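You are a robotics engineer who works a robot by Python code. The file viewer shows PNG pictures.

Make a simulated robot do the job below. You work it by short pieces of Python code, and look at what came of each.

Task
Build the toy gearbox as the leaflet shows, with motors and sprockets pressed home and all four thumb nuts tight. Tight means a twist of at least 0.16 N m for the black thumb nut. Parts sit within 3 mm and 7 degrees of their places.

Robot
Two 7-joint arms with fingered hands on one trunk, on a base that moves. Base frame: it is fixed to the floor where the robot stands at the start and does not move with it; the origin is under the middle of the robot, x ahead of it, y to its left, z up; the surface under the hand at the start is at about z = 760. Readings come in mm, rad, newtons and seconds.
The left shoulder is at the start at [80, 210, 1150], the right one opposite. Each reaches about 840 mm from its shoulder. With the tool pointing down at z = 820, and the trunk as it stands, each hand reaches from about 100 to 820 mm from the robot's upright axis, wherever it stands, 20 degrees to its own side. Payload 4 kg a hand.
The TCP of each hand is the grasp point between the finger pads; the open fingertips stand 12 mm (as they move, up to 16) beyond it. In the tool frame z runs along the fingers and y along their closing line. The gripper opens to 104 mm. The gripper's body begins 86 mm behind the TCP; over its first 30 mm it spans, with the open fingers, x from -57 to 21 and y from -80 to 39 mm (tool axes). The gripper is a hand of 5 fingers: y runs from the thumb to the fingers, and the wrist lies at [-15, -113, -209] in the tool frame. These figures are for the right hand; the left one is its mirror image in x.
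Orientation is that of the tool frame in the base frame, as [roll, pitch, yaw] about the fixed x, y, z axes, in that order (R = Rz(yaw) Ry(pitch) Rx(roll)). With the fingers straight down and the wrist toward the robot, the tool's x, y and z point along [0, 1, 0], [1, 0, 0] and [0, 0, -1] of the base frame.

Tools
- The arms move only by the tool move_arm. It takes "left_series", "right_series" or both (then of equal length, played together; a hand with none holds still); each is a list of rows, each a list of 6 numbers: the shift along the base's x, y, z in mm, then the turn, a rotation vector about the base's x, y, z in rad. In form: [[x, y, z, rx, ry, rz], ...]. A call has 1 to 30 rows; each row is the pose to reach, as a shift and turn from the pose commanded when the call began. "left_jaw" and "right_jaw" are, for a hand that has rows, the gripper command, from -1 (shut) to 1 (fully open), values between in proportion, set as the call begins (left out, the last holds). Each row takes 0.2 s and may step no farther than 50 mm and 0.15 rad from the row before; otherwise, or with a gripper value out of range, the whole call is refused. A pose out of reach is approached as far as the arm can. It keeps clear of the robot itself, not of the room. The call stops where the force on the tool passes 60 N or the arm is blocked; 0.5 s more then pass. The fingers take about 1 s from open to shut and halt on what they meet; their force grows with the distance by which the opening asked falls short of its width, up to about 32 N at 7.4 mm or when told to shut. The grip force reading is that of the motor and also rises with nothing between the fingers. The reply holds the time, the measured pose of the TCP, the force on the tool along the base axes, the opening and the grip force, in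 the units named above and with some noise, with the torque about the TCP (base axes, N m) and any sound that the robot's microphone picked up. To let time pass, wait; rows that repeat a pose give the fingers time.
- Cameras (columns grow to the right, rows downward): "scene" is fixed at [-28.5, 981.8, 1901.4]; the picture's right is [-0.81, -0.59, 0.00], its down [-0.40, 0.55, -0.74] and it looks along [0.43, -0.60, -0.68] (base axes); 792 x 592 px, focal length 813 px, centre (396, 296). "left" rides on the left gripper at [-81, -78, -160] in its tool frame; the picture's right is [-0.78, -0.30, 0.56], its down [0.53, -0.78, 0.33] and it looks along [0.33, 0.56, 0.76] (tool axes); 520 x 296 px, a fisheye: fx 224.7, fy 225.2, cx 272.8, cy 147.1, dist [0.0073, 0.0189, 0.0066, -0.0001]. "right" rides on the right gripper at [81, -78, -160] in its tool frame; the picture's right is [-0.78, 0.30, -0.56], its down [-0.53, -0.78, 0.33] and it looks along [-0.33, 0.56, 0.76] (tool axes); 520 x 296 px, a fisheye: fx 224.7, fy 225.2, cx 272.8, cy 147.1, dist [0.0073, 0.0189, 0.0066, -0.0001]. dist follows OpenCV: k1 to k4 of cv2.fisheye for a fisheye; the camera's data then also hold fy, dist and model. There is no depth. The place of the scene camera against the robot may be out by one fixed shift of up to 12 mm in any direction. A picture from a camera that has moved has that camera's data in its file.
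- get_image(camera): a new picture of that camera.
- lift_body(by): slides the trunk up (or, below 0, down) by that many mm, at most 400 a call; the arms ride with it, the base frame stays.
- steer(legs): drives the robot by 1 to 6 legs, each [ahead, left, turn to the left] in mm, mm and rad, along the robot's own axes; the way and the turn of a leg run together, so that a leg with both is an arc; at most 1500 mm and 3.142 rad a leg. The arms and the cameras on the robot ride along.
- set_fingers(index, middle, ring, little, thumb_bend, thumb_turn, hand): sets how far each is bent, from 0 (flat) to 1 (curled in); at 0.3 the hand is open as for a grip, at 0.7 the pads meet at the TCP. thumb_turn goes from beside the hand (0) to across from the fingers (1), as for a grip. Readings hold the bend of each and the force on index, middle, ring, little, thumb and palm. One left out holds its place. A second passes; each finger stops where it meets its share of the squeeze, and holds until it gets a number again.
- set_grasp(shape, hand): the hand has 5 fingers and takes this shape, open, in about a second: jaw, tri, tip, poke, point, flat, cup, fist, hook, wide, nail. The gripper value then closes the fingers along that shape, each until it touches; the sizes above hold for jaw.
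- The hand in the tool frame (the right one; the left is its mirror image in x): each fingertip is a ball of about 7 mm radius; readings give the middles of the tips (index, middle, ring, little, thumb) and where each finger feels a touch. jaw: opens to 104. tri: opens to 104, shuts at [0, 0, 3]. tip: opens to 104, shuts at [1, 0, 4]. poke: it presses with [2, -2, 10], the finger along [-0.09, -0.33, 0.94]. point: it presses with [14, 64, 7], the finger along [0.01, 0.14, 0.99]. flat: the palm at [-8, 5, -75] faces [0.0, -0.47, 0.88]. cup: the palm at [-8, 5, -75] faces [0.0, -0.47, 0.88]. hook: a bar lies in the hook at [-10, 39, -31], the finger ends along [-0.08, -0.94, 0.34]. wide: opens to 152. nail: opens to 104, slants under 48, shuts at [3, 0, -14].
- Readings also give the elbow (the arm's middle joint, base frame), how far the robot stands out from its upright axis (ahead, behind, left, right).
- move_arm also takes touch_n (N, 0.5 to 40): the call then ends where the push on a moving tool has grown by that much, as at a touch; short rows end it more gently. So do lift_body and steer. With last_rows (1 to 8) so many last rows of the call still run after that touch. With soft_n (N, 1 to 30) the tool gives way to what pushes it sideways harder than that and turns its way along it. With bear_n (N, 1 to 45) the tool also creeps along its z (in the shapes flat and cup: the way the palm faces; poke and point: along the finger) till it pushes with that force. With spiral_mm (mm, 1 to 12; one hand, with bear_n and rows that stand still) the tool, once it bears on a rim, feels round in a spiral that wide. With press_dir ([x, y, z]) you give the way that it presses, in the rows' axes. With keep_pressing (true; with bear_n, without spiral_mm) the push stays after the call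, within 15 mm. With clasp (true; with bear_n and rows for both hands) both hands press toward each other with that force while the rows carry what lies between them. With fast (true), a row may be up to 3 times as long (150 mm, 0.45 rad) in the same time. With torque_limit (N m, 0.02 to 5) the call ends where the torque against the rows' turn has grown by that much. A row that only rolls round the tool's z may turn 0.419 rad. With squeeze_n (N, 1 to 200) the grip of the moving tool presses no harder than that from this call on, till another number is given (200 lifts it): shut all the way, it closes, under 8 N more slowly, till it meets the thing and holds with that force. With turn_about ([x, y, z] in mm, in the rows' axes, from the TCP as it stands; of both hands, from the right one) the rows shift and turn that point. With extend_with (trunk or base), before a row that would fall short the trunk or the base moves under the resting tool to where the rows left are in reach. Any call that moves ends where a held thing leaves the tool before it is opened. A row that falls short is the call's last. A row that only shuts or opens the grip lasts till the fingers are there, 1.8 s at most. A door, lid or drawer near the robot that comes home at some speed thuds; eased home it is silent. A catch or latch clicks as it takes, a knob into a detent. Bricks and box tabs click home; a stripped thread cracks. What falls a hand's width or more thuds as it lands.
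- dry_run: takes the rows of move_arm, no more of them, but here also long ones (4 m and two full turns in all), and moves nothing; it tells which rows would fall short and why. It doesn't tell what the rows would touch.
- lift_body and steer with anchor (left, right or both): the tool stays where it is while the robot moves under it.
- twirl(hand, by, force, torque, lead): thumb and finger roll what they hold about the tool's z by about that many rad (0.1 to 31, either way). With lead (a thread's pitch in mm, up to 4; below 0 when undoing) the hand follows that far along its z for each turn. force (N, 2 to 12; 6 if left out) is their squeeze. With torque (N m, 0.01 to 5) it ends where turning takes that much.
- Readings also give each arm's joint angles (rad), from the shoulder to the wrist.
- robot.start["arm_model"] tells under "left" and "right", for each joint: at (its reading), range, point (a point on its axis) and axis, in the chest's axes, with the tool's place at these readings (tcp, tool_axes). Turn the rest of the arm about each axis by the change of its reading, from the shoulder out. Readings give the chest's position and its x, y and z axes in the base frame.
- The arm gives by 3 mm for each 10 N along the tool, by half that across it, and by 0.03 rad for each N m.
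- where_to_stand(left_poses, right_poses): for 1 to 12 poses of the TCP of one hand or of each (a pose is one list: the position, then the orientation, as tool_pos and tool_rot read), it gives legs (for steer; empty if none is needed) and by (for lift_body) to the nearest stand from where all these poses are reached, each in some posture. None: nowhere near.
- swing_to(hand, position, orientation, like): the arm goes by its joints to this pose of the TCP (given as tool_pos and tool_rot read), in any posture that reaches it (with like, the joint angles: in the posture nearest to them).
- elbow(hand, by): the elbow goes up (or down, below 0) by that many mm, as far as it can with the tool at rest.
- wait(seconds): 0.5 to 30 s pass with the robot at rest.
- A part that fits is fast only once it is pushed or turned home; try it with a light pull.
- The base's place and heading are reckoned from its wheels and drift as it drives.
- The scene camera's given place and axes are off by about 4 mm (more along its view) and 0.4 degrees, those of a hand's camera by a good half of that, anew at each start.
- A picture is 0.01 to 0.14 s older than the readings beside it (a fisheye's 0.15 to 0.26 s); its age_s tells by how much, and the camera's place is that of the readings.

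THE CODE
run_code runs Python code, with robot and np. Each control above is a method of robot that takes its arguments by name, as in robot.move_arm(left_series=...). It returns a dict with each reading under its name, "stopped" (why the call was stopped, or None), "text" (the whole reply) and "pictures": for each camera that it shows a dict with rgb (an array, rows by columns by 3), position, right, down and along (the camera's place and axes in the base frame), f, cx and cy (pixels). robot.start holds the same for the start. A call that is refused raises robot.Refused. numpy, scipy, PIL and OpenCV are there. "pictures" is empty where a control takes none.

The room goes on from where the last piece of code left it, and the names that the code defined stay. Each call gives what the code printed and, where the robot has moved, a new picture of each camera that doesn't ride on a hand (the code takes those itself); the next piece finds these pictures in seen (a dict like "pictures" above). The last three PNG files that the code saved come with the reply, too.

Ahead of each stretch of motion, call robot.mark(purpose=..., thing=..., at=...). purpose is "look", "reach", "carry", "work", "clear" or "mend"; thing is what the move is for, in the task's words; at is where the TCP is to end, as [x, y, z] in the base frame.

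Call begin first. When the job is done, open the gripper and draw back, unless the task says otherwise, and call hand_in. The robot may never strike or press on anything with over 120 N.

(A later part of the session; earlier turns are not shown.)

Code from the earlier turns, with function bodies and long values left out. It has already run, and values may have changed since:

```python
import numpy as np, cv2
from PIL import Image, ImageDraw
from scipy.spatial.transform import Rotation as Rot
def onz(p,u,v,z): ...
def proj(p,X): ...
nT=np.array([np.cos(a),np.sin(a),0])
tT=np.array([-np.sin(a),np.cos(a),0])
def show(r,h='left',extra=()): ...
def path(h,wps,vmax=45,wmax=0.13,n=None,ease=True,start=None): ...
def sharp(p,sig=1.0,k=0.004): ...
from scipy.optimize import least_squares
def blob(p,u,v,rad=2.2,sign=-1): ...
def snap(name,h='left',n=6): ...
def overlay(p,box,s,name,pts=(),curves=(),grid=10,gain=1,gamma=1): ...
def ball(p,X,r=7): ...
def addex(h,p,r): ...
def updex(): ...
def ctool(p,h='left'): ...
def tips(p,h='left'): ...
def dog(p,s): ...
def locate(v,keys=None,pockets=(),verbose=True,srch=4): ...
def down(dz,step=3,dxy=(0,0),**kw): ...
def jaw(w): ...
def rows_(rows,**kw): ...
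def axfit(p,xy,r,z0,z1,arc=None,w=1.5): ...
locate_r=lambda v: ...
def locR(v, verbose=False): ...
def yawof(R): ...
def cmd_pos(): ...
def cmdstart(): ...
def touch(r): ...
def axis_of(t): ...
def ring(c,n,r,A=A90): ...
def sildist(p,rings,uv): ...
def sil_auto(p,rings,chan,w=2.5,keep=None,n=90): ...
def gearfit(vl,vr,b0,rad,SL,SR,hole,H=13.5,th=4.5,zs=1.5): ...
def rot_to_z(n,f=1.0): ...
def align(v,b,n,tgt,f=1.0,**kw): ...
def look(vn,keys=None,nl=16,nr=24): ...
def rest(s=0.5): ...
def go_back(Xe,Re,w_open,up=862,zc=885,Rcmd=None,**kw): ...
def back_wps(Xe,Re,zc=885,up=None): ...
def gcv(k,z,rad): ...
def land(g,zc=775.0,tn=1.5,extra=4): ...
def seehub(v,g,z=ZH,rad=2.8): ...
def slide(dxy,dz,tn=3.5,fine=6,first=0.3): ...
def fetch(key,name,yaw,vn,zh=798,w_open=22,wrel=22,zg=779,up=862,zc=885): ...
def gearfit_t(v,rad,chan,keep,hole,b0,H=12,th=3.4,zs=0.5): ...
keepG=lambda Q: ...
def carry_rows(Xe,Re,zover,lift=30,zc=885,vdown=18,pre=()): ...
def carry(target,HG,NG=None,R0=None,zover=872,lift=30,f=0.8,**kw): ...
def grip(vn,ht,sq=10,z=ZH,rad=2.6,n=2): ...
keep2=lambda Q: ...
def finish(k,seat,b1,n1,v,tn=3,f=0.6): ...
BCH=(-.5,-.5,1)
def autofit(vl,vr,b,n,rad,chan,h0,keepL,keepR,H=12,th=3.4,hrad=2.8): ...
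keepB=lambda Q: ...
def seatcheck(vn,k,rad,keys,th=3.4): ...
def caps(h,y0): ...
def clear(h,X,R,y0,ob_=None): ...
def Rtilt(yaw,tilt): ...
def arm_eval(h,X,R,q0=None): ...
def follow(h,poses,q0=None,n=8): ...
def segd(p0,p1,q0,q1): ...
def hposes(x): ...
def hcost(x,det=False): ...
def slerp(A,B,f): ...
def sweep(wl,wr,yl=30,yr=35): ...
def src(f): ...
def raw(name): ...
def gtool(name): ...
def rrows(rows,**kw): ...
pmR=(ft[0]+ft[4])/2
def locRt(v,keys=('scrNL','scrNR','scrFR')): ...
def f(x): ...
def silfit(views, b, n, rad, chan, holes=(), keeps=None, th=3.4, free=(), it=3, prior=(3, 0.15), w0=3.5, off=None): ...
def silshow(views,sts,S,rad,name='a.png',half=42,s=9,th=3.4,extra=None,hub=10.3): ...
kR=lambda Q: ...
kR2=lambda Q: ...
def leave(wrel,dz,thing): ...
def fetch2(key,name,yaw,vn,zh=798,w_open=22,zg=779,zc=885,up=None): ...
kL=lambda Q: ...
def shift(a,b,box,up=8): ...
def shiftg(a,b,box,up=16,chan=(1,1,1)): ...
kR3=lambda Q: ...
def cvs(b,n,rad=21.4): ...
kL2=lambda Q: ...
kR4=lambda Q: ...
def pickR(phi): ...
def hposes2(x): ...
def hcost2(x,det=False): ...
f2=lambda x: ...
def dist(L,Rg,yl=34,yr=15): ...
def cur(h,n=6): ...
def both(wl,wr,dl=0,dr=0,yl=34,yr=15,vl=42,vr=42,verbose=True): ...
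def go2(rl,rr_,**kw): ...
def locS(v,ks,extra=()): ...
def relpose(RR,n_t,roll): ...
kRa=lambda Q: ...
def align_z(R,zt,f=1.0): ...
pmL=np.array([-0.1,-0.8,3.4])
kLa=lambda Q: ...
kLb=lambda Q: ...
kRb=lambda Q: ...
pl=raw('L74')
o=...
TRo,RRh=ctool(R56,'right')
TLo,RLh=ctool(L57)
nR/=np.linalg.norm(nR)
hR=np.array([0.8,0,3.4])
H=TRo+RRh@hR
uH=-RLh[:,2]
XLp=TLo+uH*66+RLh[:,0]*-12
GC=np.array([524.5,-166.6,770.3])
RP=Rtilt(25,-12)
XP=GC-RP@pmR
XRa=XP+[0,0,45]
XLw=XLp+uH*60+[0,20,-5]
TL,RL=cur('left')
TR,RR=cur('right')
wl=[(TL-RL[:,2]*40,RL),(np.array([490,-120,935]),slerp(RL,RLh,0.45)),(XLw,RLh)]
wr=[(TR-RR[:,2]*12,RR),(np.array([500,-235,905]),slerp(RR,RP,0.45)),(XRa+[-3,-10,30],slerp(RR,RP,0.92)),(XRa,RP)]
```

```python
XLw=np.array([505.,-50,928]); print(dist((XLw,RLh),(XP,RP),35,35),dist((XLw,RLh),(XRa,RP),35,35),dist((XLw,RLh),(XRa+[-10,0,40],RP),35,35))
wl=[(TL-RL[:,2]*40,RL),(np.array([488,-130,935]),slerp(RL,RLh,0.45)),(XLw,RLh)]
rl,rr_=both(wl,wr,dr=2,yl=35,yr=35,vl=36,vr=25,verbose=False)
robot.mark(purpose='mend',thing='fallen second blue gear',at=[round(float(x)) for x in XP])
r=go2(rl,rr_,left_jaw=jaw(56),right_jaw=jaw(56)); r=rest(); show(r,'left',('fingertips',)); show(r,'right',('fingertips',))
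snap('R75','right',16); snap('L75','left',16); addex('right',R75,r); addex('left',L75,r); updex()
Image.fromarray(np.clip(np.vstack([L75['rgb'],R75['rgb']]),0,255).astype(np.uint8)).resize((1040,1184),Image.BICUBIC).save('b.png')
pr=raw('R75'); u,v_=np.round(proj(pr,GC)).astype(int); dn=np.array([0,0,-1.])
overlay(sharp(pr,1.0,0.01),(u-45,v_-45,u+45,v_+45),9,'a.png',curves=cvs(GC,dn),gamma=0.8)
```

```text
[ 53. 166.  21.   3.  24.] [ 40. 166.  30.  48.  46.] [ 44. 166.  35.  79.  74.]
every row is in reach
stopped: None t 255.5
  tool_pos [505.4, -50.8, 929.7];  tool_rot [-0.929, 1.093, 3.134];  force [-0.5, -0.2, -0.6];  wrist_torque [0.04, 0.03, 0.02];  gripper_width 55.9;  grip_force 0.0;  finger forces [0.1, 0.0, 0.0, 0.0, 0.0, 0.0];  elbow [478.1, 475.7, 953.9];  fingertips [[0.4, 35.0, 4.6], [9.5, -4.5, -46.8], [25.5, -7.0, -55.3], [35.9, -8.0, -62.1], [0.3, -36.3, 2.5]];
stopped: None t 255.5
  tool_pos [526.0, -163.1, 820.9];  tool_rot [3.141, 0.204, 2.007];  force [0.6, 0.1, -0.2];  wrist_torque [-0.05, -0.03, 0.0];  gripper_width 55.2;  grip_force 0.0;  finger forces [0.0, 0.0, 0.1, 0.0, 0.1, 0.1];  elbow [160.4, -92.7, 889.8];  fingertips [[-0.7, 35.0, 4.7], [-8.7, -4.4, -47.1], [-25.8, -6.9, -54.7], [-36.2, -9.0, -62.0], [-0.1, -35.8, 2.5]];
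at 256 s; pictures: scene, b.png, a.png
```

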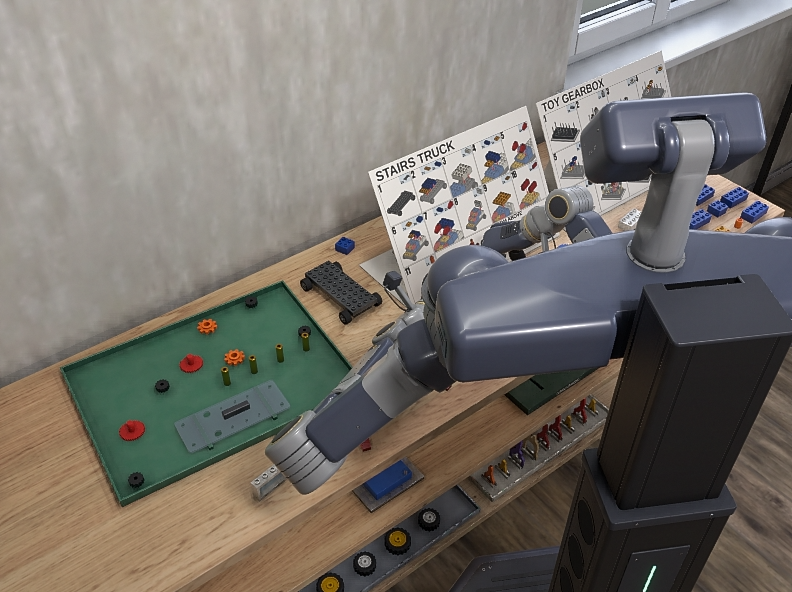

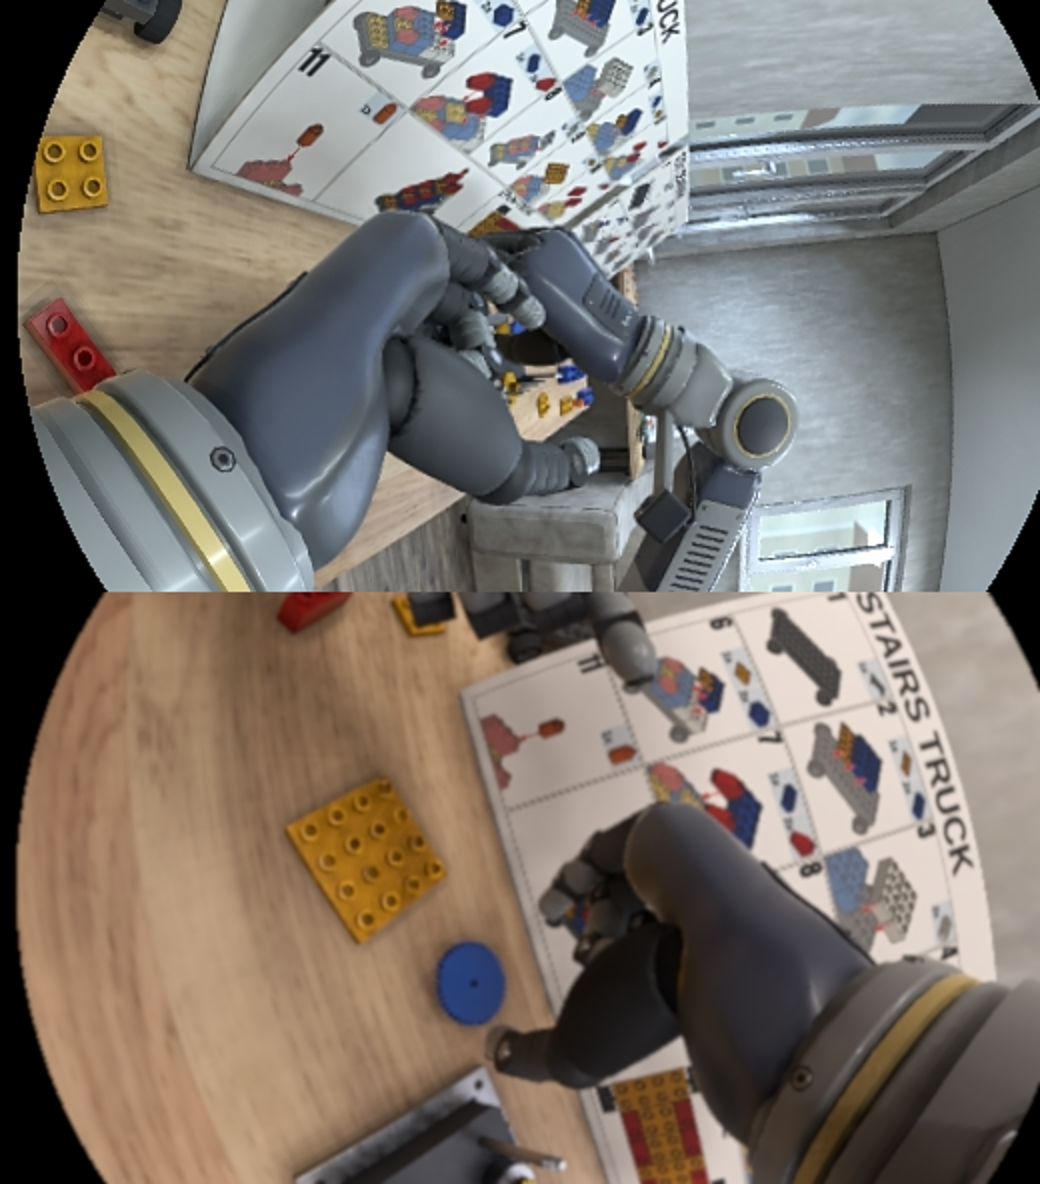

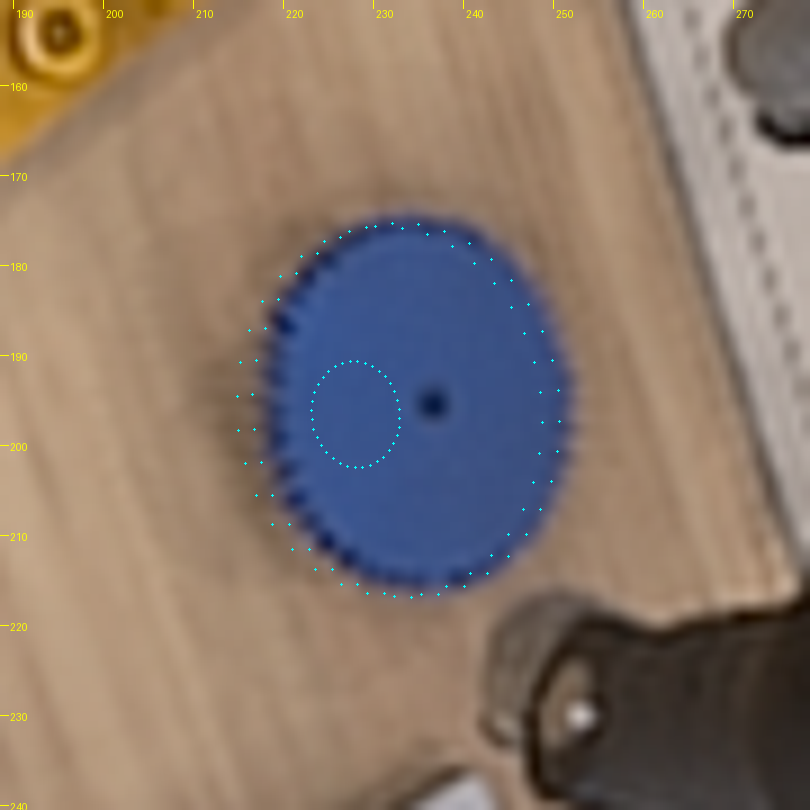

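```python
def flatfit(v,g,z=770.3,keep=None):
    p=sharp(raw(v),1.0,0.01); h=np.array(blob(p,*proj(p,g+[0,0,1.7]),3.5)); h=np.array(blob(p,*h,2.6))
    s,S,rd=silfit([p],g,dn,21.45,BCH,holes=[(0,-1.7,h)],keeps=[keep],prior=(3,0.1)); b,n=s[0]
    ra=b-p['position']; b2=p['position']+ra*(z-p['position'][2])/ra[2]; print('free',b,n,'on table',b2); silshow([p],s,S,rd); return b2
g=onz(raw('R75'),236.5,195.3,772)-[0,0,1.7]; g=flatfit('R75',g)
TR,RR=ctool(R75,'right'); pmR=np.array([-0.2,-0.4,3.6]); d=g-RR@pmR-TR; print(d)
fr=[0.15,0.38,0.6,0.78,0.9,0.96,1.0]
r=rrows([[d[0]*min(1,f*2),d[1]*min(1,f*2),d[2]*f] for f in fr],touch_n=2)
r=rest(); show(r,'right',('fingertips',)); print([l for l in r['text'].split('\n') if 'touch' in l])
snap('R76','right',16); g2=flatfit('R76',g); TR,RR=ctool(R76,'right'); print('gear in tool',RR.T@(g2-TR))
```

```text
silfit [-0.1  -0.    0.55 -4.27  3.55  0.05  0.    0.    0.  ] sd [1.11 0.69 1.83 2.09 1.97 0.2  1.   1.   1.  ] cost 1.0
free [ 526.847 -167.495  770.849] [-0.035  0.043 -0.998] on table [ 527.182 -167.702  770.3  ]
[ -0.306  -4.234 -46.64 ]
stopped: None t 258.6
  tool_pos [526.6, -168.4, 773.4];  tool_rot [3.141, 0.204, 2.007];  force [0.3, 0.6, 0.8];  wrist_torque [0.0, -0.01, -0.04];  gripper_width 55.8;  grip_force 0.1;  finger forces [0.2, 0.1, 0.1, 0.1, 0.0, 0.0];  elbow [147.0, -79.4, 877.8];  fingertips [[-0.7, 35.0, 4.7], [-8.7, -4.4, -47.1], [-25.8, -6.9, -54.7], [-36.2, -9.0, -62.0], [-0.1, -35.8, 2.5]];
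[]
silfit [-0.44 -1.43  0.52 -2.65  2.87  0.02  0.    0.    0.  ] sd [1.19 0.68 1.46 1.46 1.38 0.21 1.   1.   1.  ] cost 1.0
free [ 526.739 -169.133  770.817] [-0.029  0.026 -0.999] on table [ 527.161 -169.372  770.3  ]
gear in tool [0.669 0.279 2.138]
at 259 s; pictures: scene, a.png
```

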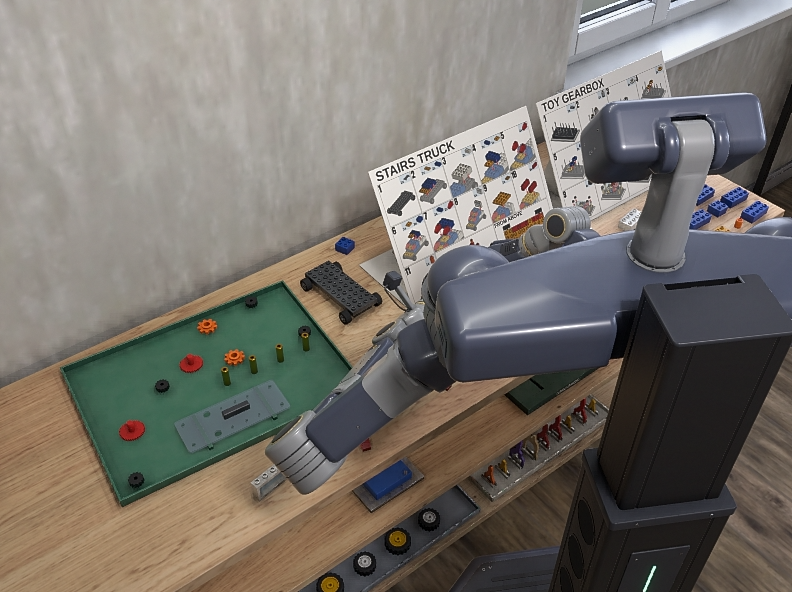

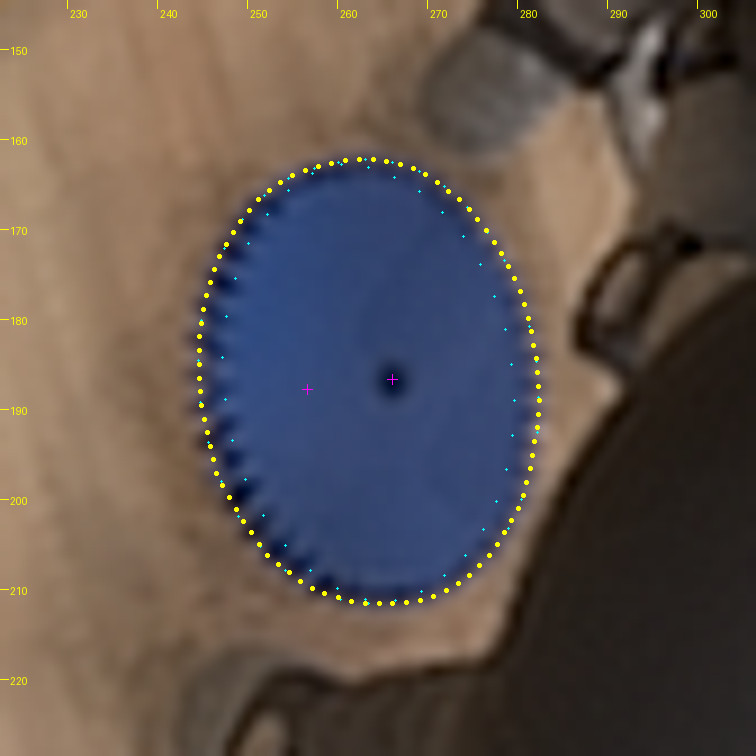

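```python
r=rrows([[0,0,0]]*2,right_jaw=-1,squeeze_n=8); r=rest(); show(r,'right',('fingertips',))
print([l for l in r['text'].split('\n') if 'touch' in l])
snap('R77','right',16); kR=lambda Q:(Q[:,1]<204)&~((Q[:,0]>265)&(Q[:,1]<171))|((Q[:,0]>266)&(Q[:,1]>200))
g3=flatfit('R77',g2,keep=kR); TR,RR=ctool(R77,'right'); print('gear in tool',RR.T@(g3-TR))
```

```text
stopped: None t 260.6
  tool_pos [526.7, -168.2, 774.0];  tool_rot [3.139, 0.204, 2.007];  force [0.8, -0.7, 0.5];  wrist_torque [0.02, -0.01, 0.0];  gripper_width 20.5;  grip_force 0.1;  finger forces [0.7, 0.1, 0.1, 0.0, 0.1, 0.0];  elbow [147.0, -79.4, 877.8];  fingertips [[-0.4, 16.7, 4.6], [-8.4, -4.1, -46.4], [-25.9, -6.2, -55.4], [-37.7, -8.6, -61.7], [0.5, -22.9, 3.2]];
['right_touch: [[3.6, 17.7, 11.9], -, -, -, -]']
silfit [  1.93  -2.3   -2.25 -26.46 -56.78  -0.38   0.     0.     0.  ] sd [2.05 1.21 2.52 3.02 4.81 0.4  1.   1.   1.  ] cost 23.5
free [ 529.086 -171.675  768.054] [ 0.481  0.224 -0.847] on table [ 527.257 -170.59   770.3  ]
gear in tool [-2.065 -1.17   3.704]
at 261 s; pictures: scene, a.png
```

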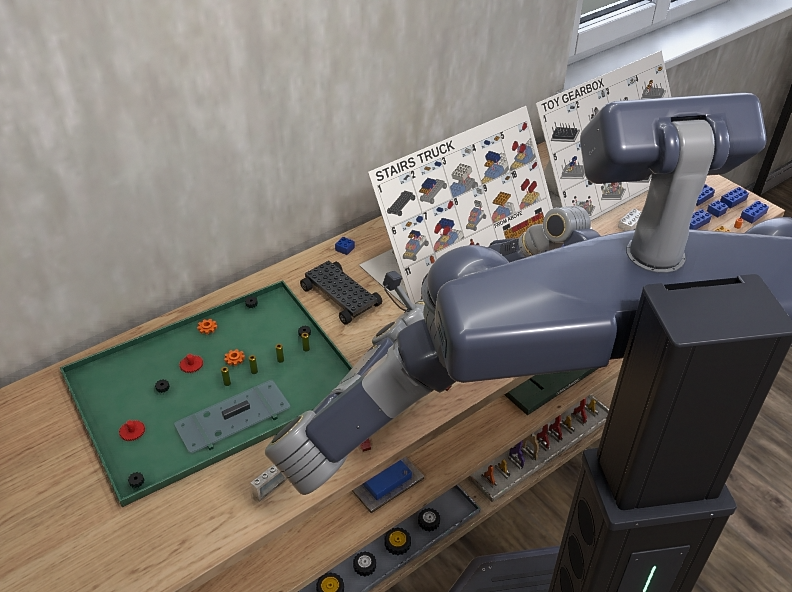

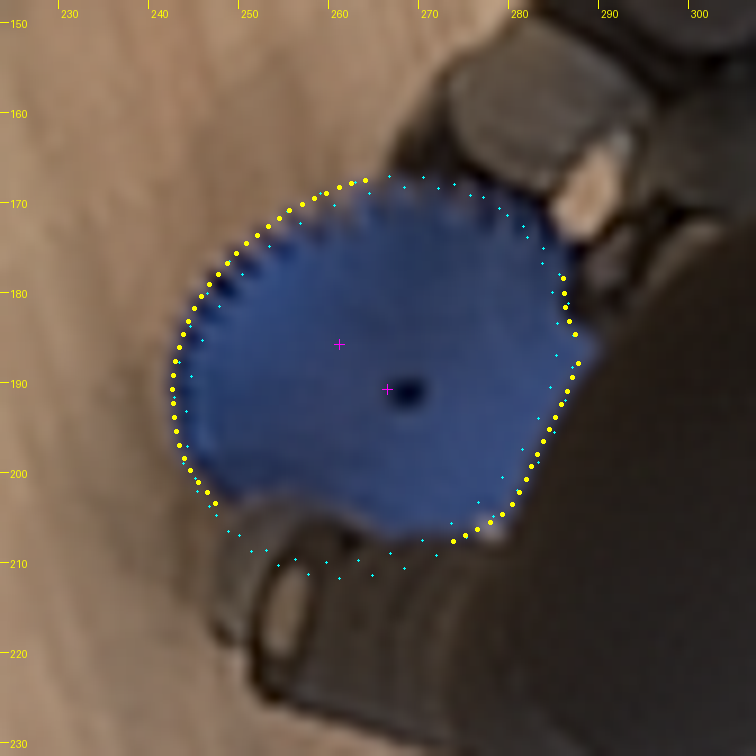

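```python
r=rrows([[0,0,0],[0,0,0],[0,0,1.2],[0,0,2.5]],right_jaw=jaw(56)); r=rest(); show(r,'right',('fingertips',))
print([l for l in r['text'].split('\n') if 'touch' in l])
snap('R78','right',16); pr=raw('R78'); TR,RR=ctool(R78,'right'); print(TR)
overlay(sharp(pr,1.0,0.01),(220,140,310,240),9,'a.png',curves=cvs(g2,dn),gamma=0.8)
```

```text
stopped: None t 263.8
  tool_pos [527.0, -169.1, 775.6];  tool_rot [3.141, 0.204, 2.007];  force [-0.3, -0.7, 0.0];  wrist_torque [-0.02, 0.02, -0.02];  gripper_width 56.3;  grip_force 0.1;  finger forces [0.0, 0.0, 0.1, 0.1, 0.0, 0.0];  elbow [149.5, -82.4, 878.8];  fingertips [[-0.2, 35.1, 4.4], [-8.4, -4.1, -46.4], [-25.9, -6.2, -55.4], [-37.7, -8.6, -61.7], [0.4, -35.8, 2.7]];
[]
[ 527.971 -168.71   776.014]
at 264 s; pictures: scene, a.png
```

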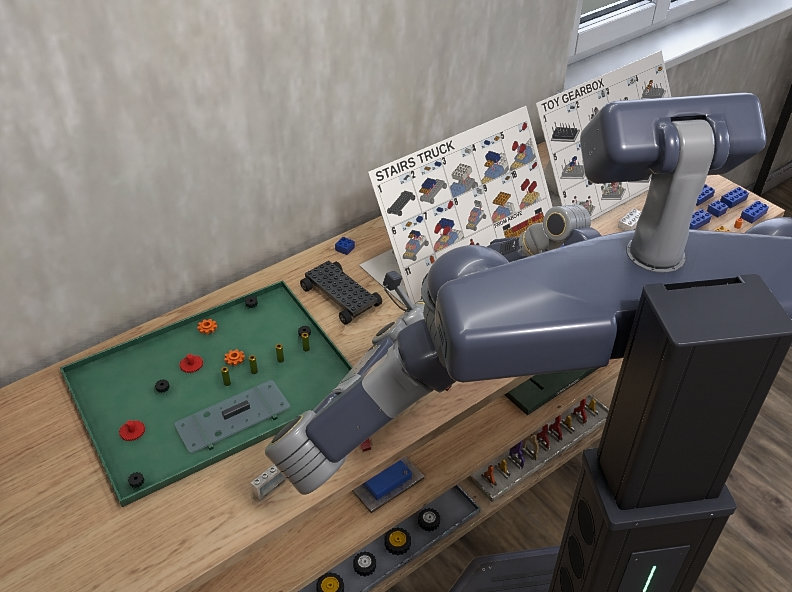

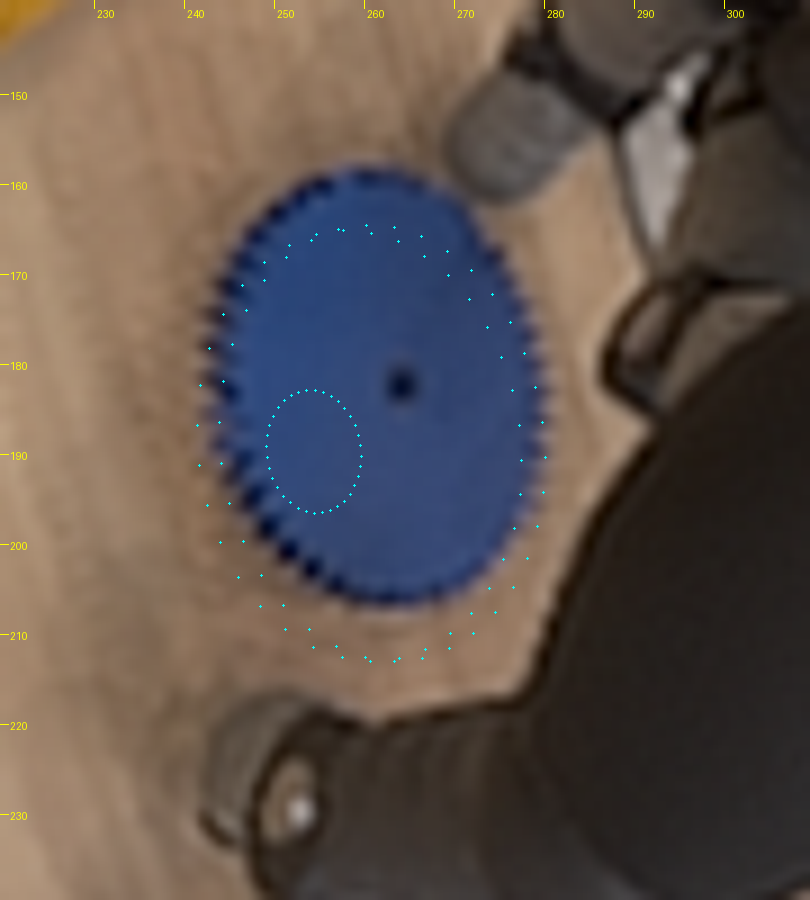

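```python
print(ctool(R76,'right')[0],ctool(R77,'right')[0],TR)
zg=TR[2]-3.9
g=onz(raw('R78'),264,182.3,zg+1.7)-[0,0,1.7]; g=flatfit('R78',g,z=zg); gt=RR.T@(g-TR); print('gear in tool',gt)
d=g-(TR+RR@np.array([0.1,-0.1,3.9])); d[2]=0; print(d)
r=rrows([d*0.6,d,d]); r=rest(); show(r,'right',('fingertips',))
snap('R79','right',16); TR,RR=ctool(R79,'right'); zg=TR[2]-3.9-(r['right_tool_pos'][2]-775.6); g=flatfit('R79',np.r_[g[:2],zg],z=zg); print('gear in tool',RR.T@(g-TR))
```

```text
[ 527.    -169.689  772.529] [ 527.13  -167.579  773.504] [ 527.971 -168.71   776.014]
silfit [ 0.41 -0.3  -0.33 -1.59  4.64 -0.03  0.    0.    0.  ] sd [1.21 0.65 1.47 1.48 1.39 0.21 1.   1.   1.  ] cost 0.8
free [ 530.357 -165.082  771.785] [-0.046  0.016 -0.999] on table [ 530.087 -164.94   772.114]
gear in tool [3.263 3.51  3.306]
[1.909 4.443 0.   ]
stopped: None t 265.2
  tool_pos [529.0, -163.2, 774.6];  tool_rot [3.141, 0.204, 2.007];  force [0.0, -0.4, 0.3];  wrist_torque [-0.01, 0.01, 0.0];  gripper_width 56.3;  grip_force 0.2;  finger forces [0.0, 0.0, 0.0, 0.0, 0.0, 0.1];  elbow [149.3, -82.3, 880.1];  fingertips [[-0.2, 35.1, 4.4], [-8.4, -4.1, -46.4], [-25.9, -6.2, -55.4], [-37.7, -8.6, -61.7], [0.4, -35.8, 2.7]];
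silfit [-1.19 -0.74 -1.38 -2.68  4.52 -0.02  0.    0.    0.  ] sd [1.24 0.73 1.54 1.47 1.39 0.21 1.   1.   1.  ] cost 1.6
free [ 528.898 -165.682  772.029] [-0.045  0.027 -0.999] on table [ 527.787 -165.033  773.405]
gear in tool [-0.325 -0.812  3.031]
at 265 s; pictures: scene, a.png
```

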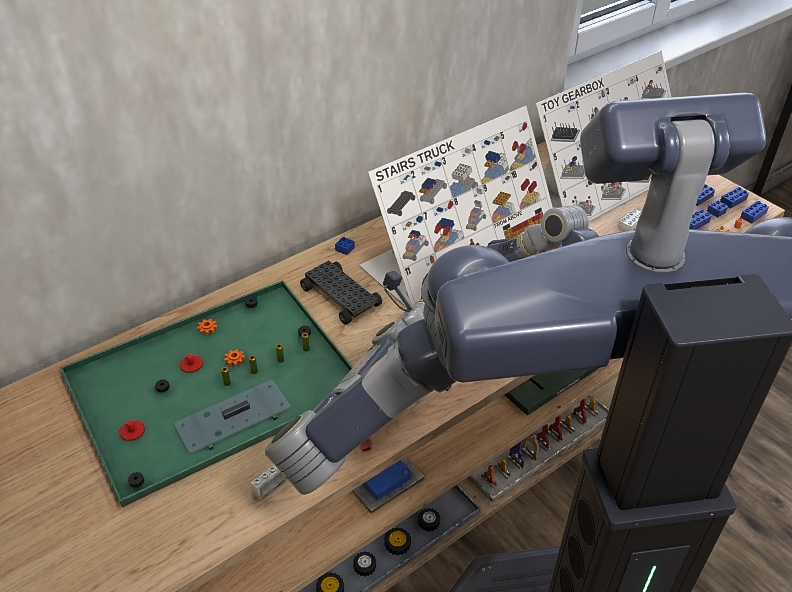

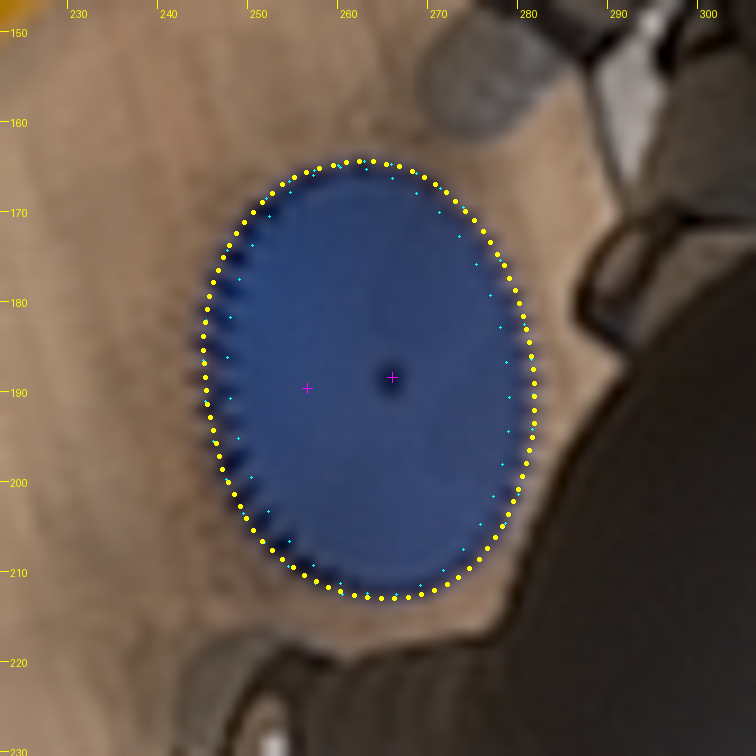

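```python
r=rrows([[0,0,0]]*2,right_jaw=-1,squeeze_n=8); r=rest(); show(r,'right',('fingertips',))
print([l for l in r['text'].split('\n') if 'touch' in l])
snap('R80','right',16); TR,RR=ctool(R80,'right'); g3=flatfit('R80',np.r_[g[:2],TR[2]-4.2],z=TR[2]-4.2,keep=kR); print('gear in tool',RR.T@(g3-TR))
```

```text
stopped: None t 267.4
  tool_pos [528.9, -163.2, 774.5];  tool_rot [3.141, 0.204, 2.007];  force [1.2, -0.3, -0.2];  wrist_torque [0.01, 0.0, -0.03];  gripper_width 36.5;  grip_force 8.0;  finger forces [7.3, 0.0, 0.1, 0.0, 7.3, 0.0];  elbow [150.2, -82.8, 878.7];  fingertips [[0.6, 24.0, 4.3], [-8.9, -3.0, -56.8], [-25.8, -6.9, -63.9], [-35.6, -7.8, -69.9], [0.1, -26.9, 2.9]];
['right_touch: [[0.0, 20.3, 3.9], -, -, -, [0.0, -22.2, 2.4]]']
silfit [ 0.85 -1.01 -0.38 -1.7   3.95 -0.08  0.    0.    0.  ] sd [1.31 0.75 1.62 1.83 1.37 0.22 1.   1.   1.  ] cost 2.0
free [ 528.632 -166.04   771.706] [-0.039  0.017 -0.999] on table [ 528.325 -165.859  772.088]
gear in tool [-1.026 -0.658  4.505]
at 267 s; pictures: scene, a.png
```

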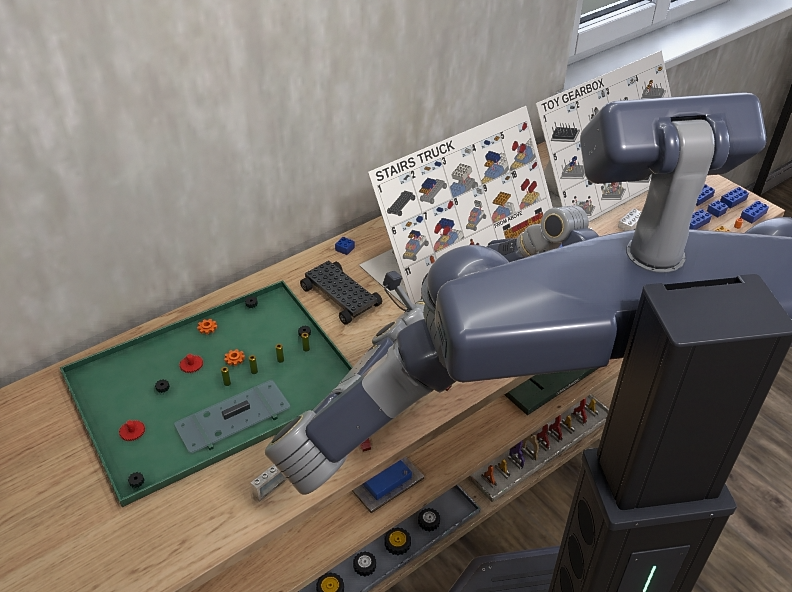

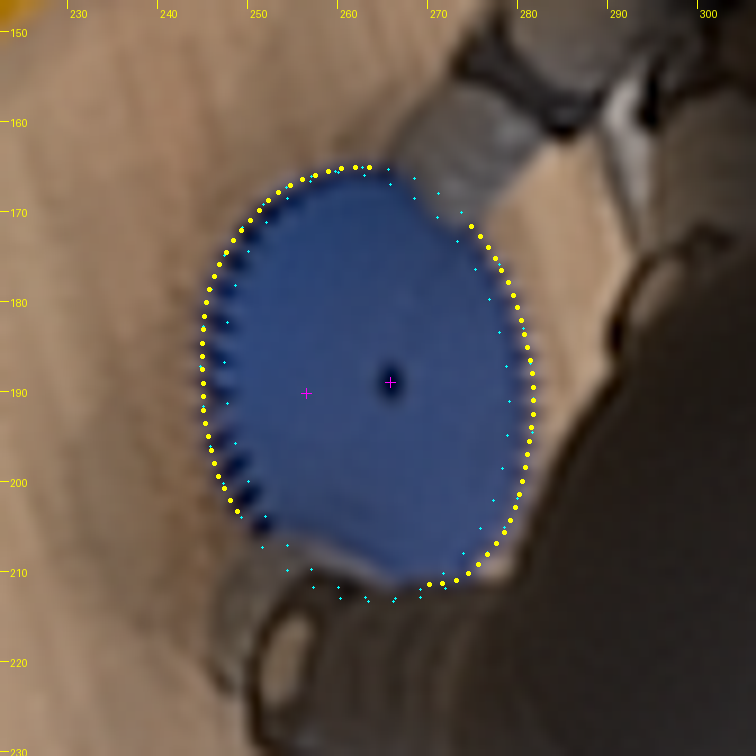

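```python
hR=np.array([-0.6,-0.8,3.9]); nR=np.array([0.21,-0.01,0.978]); XRh=H-RRh@hR
TR,RR=cur('right'); nG=RRh@nR; RLt=align_z(RLh,-nG); XLp=H-RLt@pmL+nG*42
wr=[(TR+[0,0,20],RR),(TR+[-12,6,75],slerp(RR,RRh,0.08)),(TR*0.4+XRh*0.6+[0,0,25],slerp(RR,RRh,0.5)),(XRh,RRh)]
wl=[(XLp,RLt)]
rl,rr_=both(wl,wr,dl=10,yl=35,yr=26,vl=25,vr=25)
```

```text
[505. -50. 928.] [ 528. -164.  789.] [ 45. 166.  29.  18.  35.]
[505. -50. 928.] [ 527. -163.  813.] [ 39. 166.  34.  41.  49.]
[505. -50. 928.] [ 521. -159.  836.] [ 40. 166.  42.  63.  66.]
[505. -50. 928.] [ 513. -158.  858.] [ 41. 166.  46.  80.  86.]
[505. -50. 928.] [ 503. -158.  874.] [ 44. 166.  48.  80. 103.]
[505. -50. 928.] [ 494. -159.  885.] [ 51. 166.  51.  80. 106.]
[505. -50. 928.] [ 486. -159.  893.] [ 60. 166.  55.  80. 106.]
[505. -50. 928.] [ 478. -160.  902.] [ 64. 166.  59.  80. 106.]
[505. -50. 928.] [ 471. -160.  911.] [ 69. 166.  61.  80. 106.]
[505. -50. 928.] [ 464. -160.  921.] [ 75. 166.  65.  80. 106.]
[500. -61. 929.] [ 457. -159.  929.] [ 71. 156.  69.  81. 109.]
[489. -81. 932.] [ 451. -159.  937.] [ 59. 138.  71.  83. 113.]
[ 479. -101.  934.] [ 445. -158.  944.] [ 52. 121.  71.  85. 118.]
[ 472. -115.  935.] [ 441. -157.  949.] [ 46. 111.  71.  87. 121.]
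[ 469. -120.  936.] [ 440. -157.  951.] [ 42. 106.  68.  86. 122.]
every row is in reach
at 267 s; pictures: scene
```

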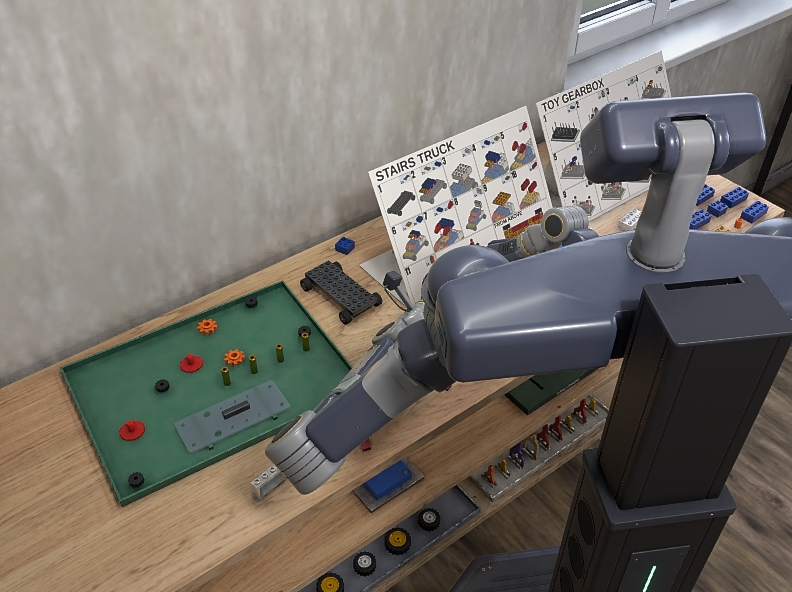

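```python
robot.mark(purpose='mend',thing='fallen second blue gear',at=[round(float(x)) for x in XRh])
r=go2(np.vstack([np.zeros((1,6)),rl]),np.vstack([[[0,0,4,0,0,0]],rr_])); r=rest(); show(r,'left',('fingertips',)); show(r,'right',('fingertips',)); print([l for l in r['text'].split('\n') if 'touch' in l])
snap('R81','right',16); snap('L81','left',16)
pr,pl=raw('R81'),raw('L81'); prs=sharp(pr,1.0,0.01); TR,RR=ctool(R81,'right'); TL,RL=ctool(L81); b=TR+RR@hR; n=RR@nR
hr=np.array(blob(prs,266,189,2.6))
s2,S2,rd2=silfit([prs],b,n,21.45,BCH,holes=[(0,-1.7,hr)],keeps=[kR],prior=(0.6,0.1)); print('in right',RR.T@(s2[0][0]-TR),RR.T@s2[0][1])
tr=tips(R81,'right')[[0,4]]; tl=tips(L81)[[0,4]]; uvs=proj(pl,np.vstack([tr[:1],tl[1:]]))
kL=lambda Q:(np.linalg.norm(Q[:,None]-uvs[None],axis=2).min(1)>11)
s1,S1,rd1=silfit([pl],s2[0][0],s2[0][1],21.45,BCH,holes=[],keeps=[kL],prior=(1.5,0.04)); print('in left',RL.T@(s1[0][0]-TL),RL.T@s1[0][1], 'from right',RL.T@(s2[0][0]-TL),RL.T@s2[0][1])
silshow([pl,prs],[s1[0],s2[0]],[S1[0],S2[0]],rd1)
```

```text
stopped: None t 272.3
  tool_pos [467.9, -121.3, 936.8];  tool_rot [-0.908, 1.103, 3.114];  force [-0.1, 0.3, -1.2];  wrist_torque [0.03, -0.01, -0.02];  gripper_width 55.9;  grip_force 0.1;  finger forces [0.0, 0.0, 0.1, 0.0, 0.0, 0.0];  elbow [503.1, 416.6, 924.8];  fingertips [[0.4, 35.0, 4.6], [9.5, -4.5, -46.8], [25.5, -7.0, -55.3], [35.9, -8.0, -62.1], [0.3, -36.3, 2.5]];
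stopped: None t 272.3
  tool_pos [439.8, -156.2, 950.0];  tool_rot [1.875, -0.128, 2.246];  force [0.1, 0.0, -0.2];  wrist_torque [0.01, 0.01, 0.04];  gripper_width 36.4;  grip_force 8.9;  finger forces [7.3, 0.1, 0.0, 0.0, 7.3, 0.0];  elbow [97.7, -56.6, 858.5];  fingertips [[0.6, 24.0, 4.3], [-8.8, -3.8, -59.0], [-24.8, -4.9, -64.7], [-37.5, -4.9, -70.4], [0.1, -26.9, 2.9]];
['right_touch: [[-0.2, 20.1, 4.4], -, -, -, [0.0, -21.7, 2.5]]']
silfit [ 0.14  0.03  0.14 -5.91  3.09 -0.54  0.    0.    0.  ] sd [0.6  0.18 0.17 1.65 1.58 0.21 1.   1.   1.  ] cost 5.3
in right [-0.644 -0.62   3.979] [ 0.259 -0.054  0.965]
silfit [ 1.83  0.5  -2.9   0.78  1.05  0.3   0.    0.    0.  ] sd [0.72 1.49 0.37 2.79 2.31 0.22 1.   1.   1.  ] cost 5.1
in left [ 3.469  1.073 44.844] [ 0.052 -0.032 -0.998] from right [ 1.697 -0.885 47.083] [ 0.045 -0.043 -0.998]
at 272 s; pictures: scene, a.png
```

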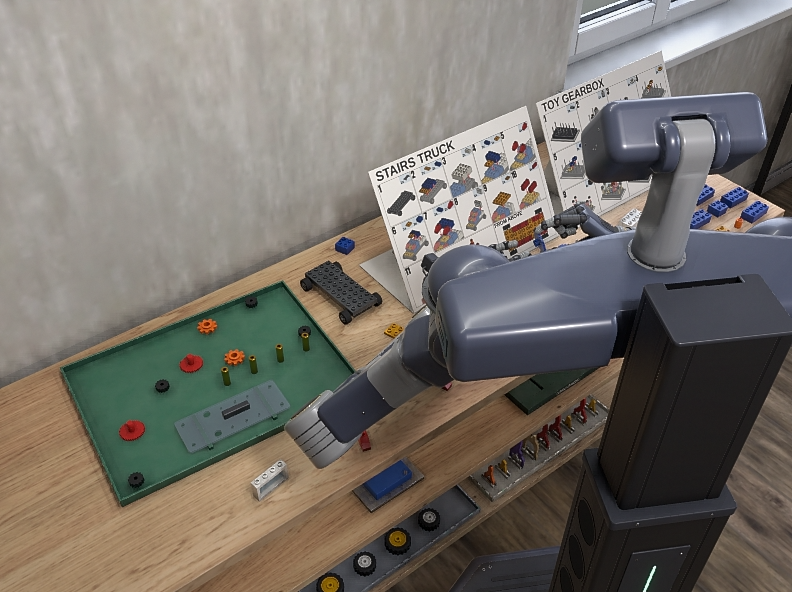

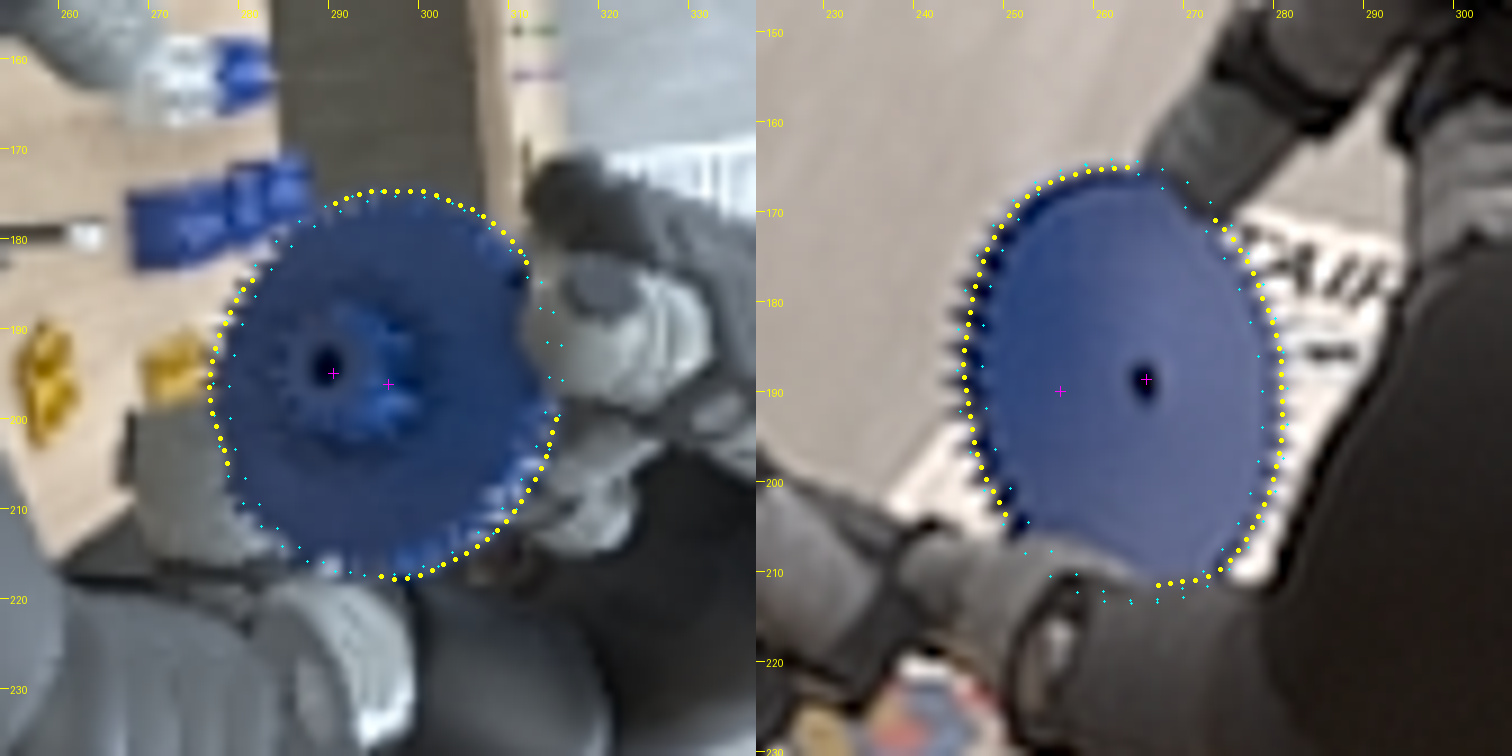

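```python
bL,nG=s1[0]; RLt=align_z(RL,-nG); XLt=bL-RLt@np.array([0.0,-0.6,3.4])
w=[(XLt+nG*20,RLt),(XLt+nG*8,RLt),(XLt,RLt)]
rows=path('left',w,vmax=12,start=(TL,RL)); print(dist((XLt,RLt),(TR,RR),35,26))
r=rows_(rows,touch_n=2); r=rest(); show(r,'left',('fingertips',)); show(r,'right'); print([l for l in r['text'].split('\n') if 'touch' in l])
snap('R82','right',16); snap('L82','left',16)
pr,pl=raw('R82'),raw('L82'); prs=sharp(pr,1.0,0.01); TR,RR=ctool(R82,'right'); TL,RL=ctool(L82); b=TR+RR@np.array([-0.6,-0.6,4.0]); n=RR@np.array([0.25,-0.04,0.967])
hr=np.array(blob(prs,266,189,2.6))
s2,S2,rd2=silfit([prs],b,n,21.45,BCH,holes=[(0,-1.7,hr)],keeps=[kR],prior=(0.6,0.1)); print('in right',RR.T@(s2[0][0]-TR),RR.T@s2[0][1])
tr=tips(R82,'right')[[0,4]]; tl=tips(L82)[[0,4]]; uvs=proj(pl,np.vstack([tr[:1],tl[1:]]))
kL=lambda Q:(np.linalg.norm(Q[:,None]-uvs[None],axis=2).min(1)>12)&~((Q[:,0]>268)&(Q[:,0]<280)&(Q[:,1]<168))
s1,S1,rd1=silfit([pl],s2[0][0],s2[0][1],21.45,BCH,holes=[],keeps=[kL],prior=(1.5,0.04)); print('in left',RL.T@(s1[0][0]-TL),RL.T@s1[0][1], 'from right',RL.T@(s2[0][0]-TL),RL.T@s2[0][1])
silshow([pl,prs],[s1[0],s2[0]],[S1[0],S2[0]],rd1,extra=[[ball(pl,t) for t in tl],[ball(pr,t) for t in tl]])
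```

```text
[ 23.  91.  68.  85. 137.]
stopped: None t 275.1
  tool_pos [444.6, -154.4, 945.1];  tool_rot [-0.866, 1.076, -3.084];  force [0.0, 0.3, -0.5];  wrist_torque [0.0, 0.01, 0.02];  gripper_width 55.9;  grip_force 0.1;  finger forces [0.0, 0.0, 0.1, 0.0, 0.0, 0.0];  elbow [467.4, 379.7, 889.8];  fingertips [[0.4, 35.0, 4.6], [9.5, -4.5, -46.8], [25.5, -7.0, -55.3], [35.9, -8.0, -62.1], [0.3, -36.3, 2.5]];
stopped: None t 275.1
  tool_pos [439.7, -156.3, 950.0];  tool_rot [1.874, -0.129, 2.247];  force [0.0, -0.1, -0.1];  wrist_torque [-0.01, -0.01, 0.03];  gripper_width 36.4;  grip_force 8.1;  finger forces [7.4, 0.0, 0.0, 0.0, 7.3, 0.1];  elbow [97.7, -56.6, 858.5];
['right_touch: [[-0.7, 19.4, 3.6], -, -, -, [0.5, -21.2, 3.3]]']
silfit [ 0.2  -0.18  0.02 -2.17  1.4  -0.53  0.    0.    0.  ] sd [0.63 0.19 0.17 1.6  1.58 0.22 1.   1.   1.  ] cost 6.8
in right [-0.86  -0.531  4.031] [ 0.267 -0.059  0.962]
silfit [ 0.9   0.83 -1.11  3.69  0.11  0.24  0.    0.    0.  ] sd [0.58 1.52 0.43 3.03 1.83 0.23 1.   1.   1.  ] cost 3.5
in left [-0.733 -1.164  2.674] [-0.011  0.019 -1.   ] from right [-1.257 -1.695  4.151] [ 0.003 -0.015 -1.   ]
at 275 s; pictures: scene, a.png
```

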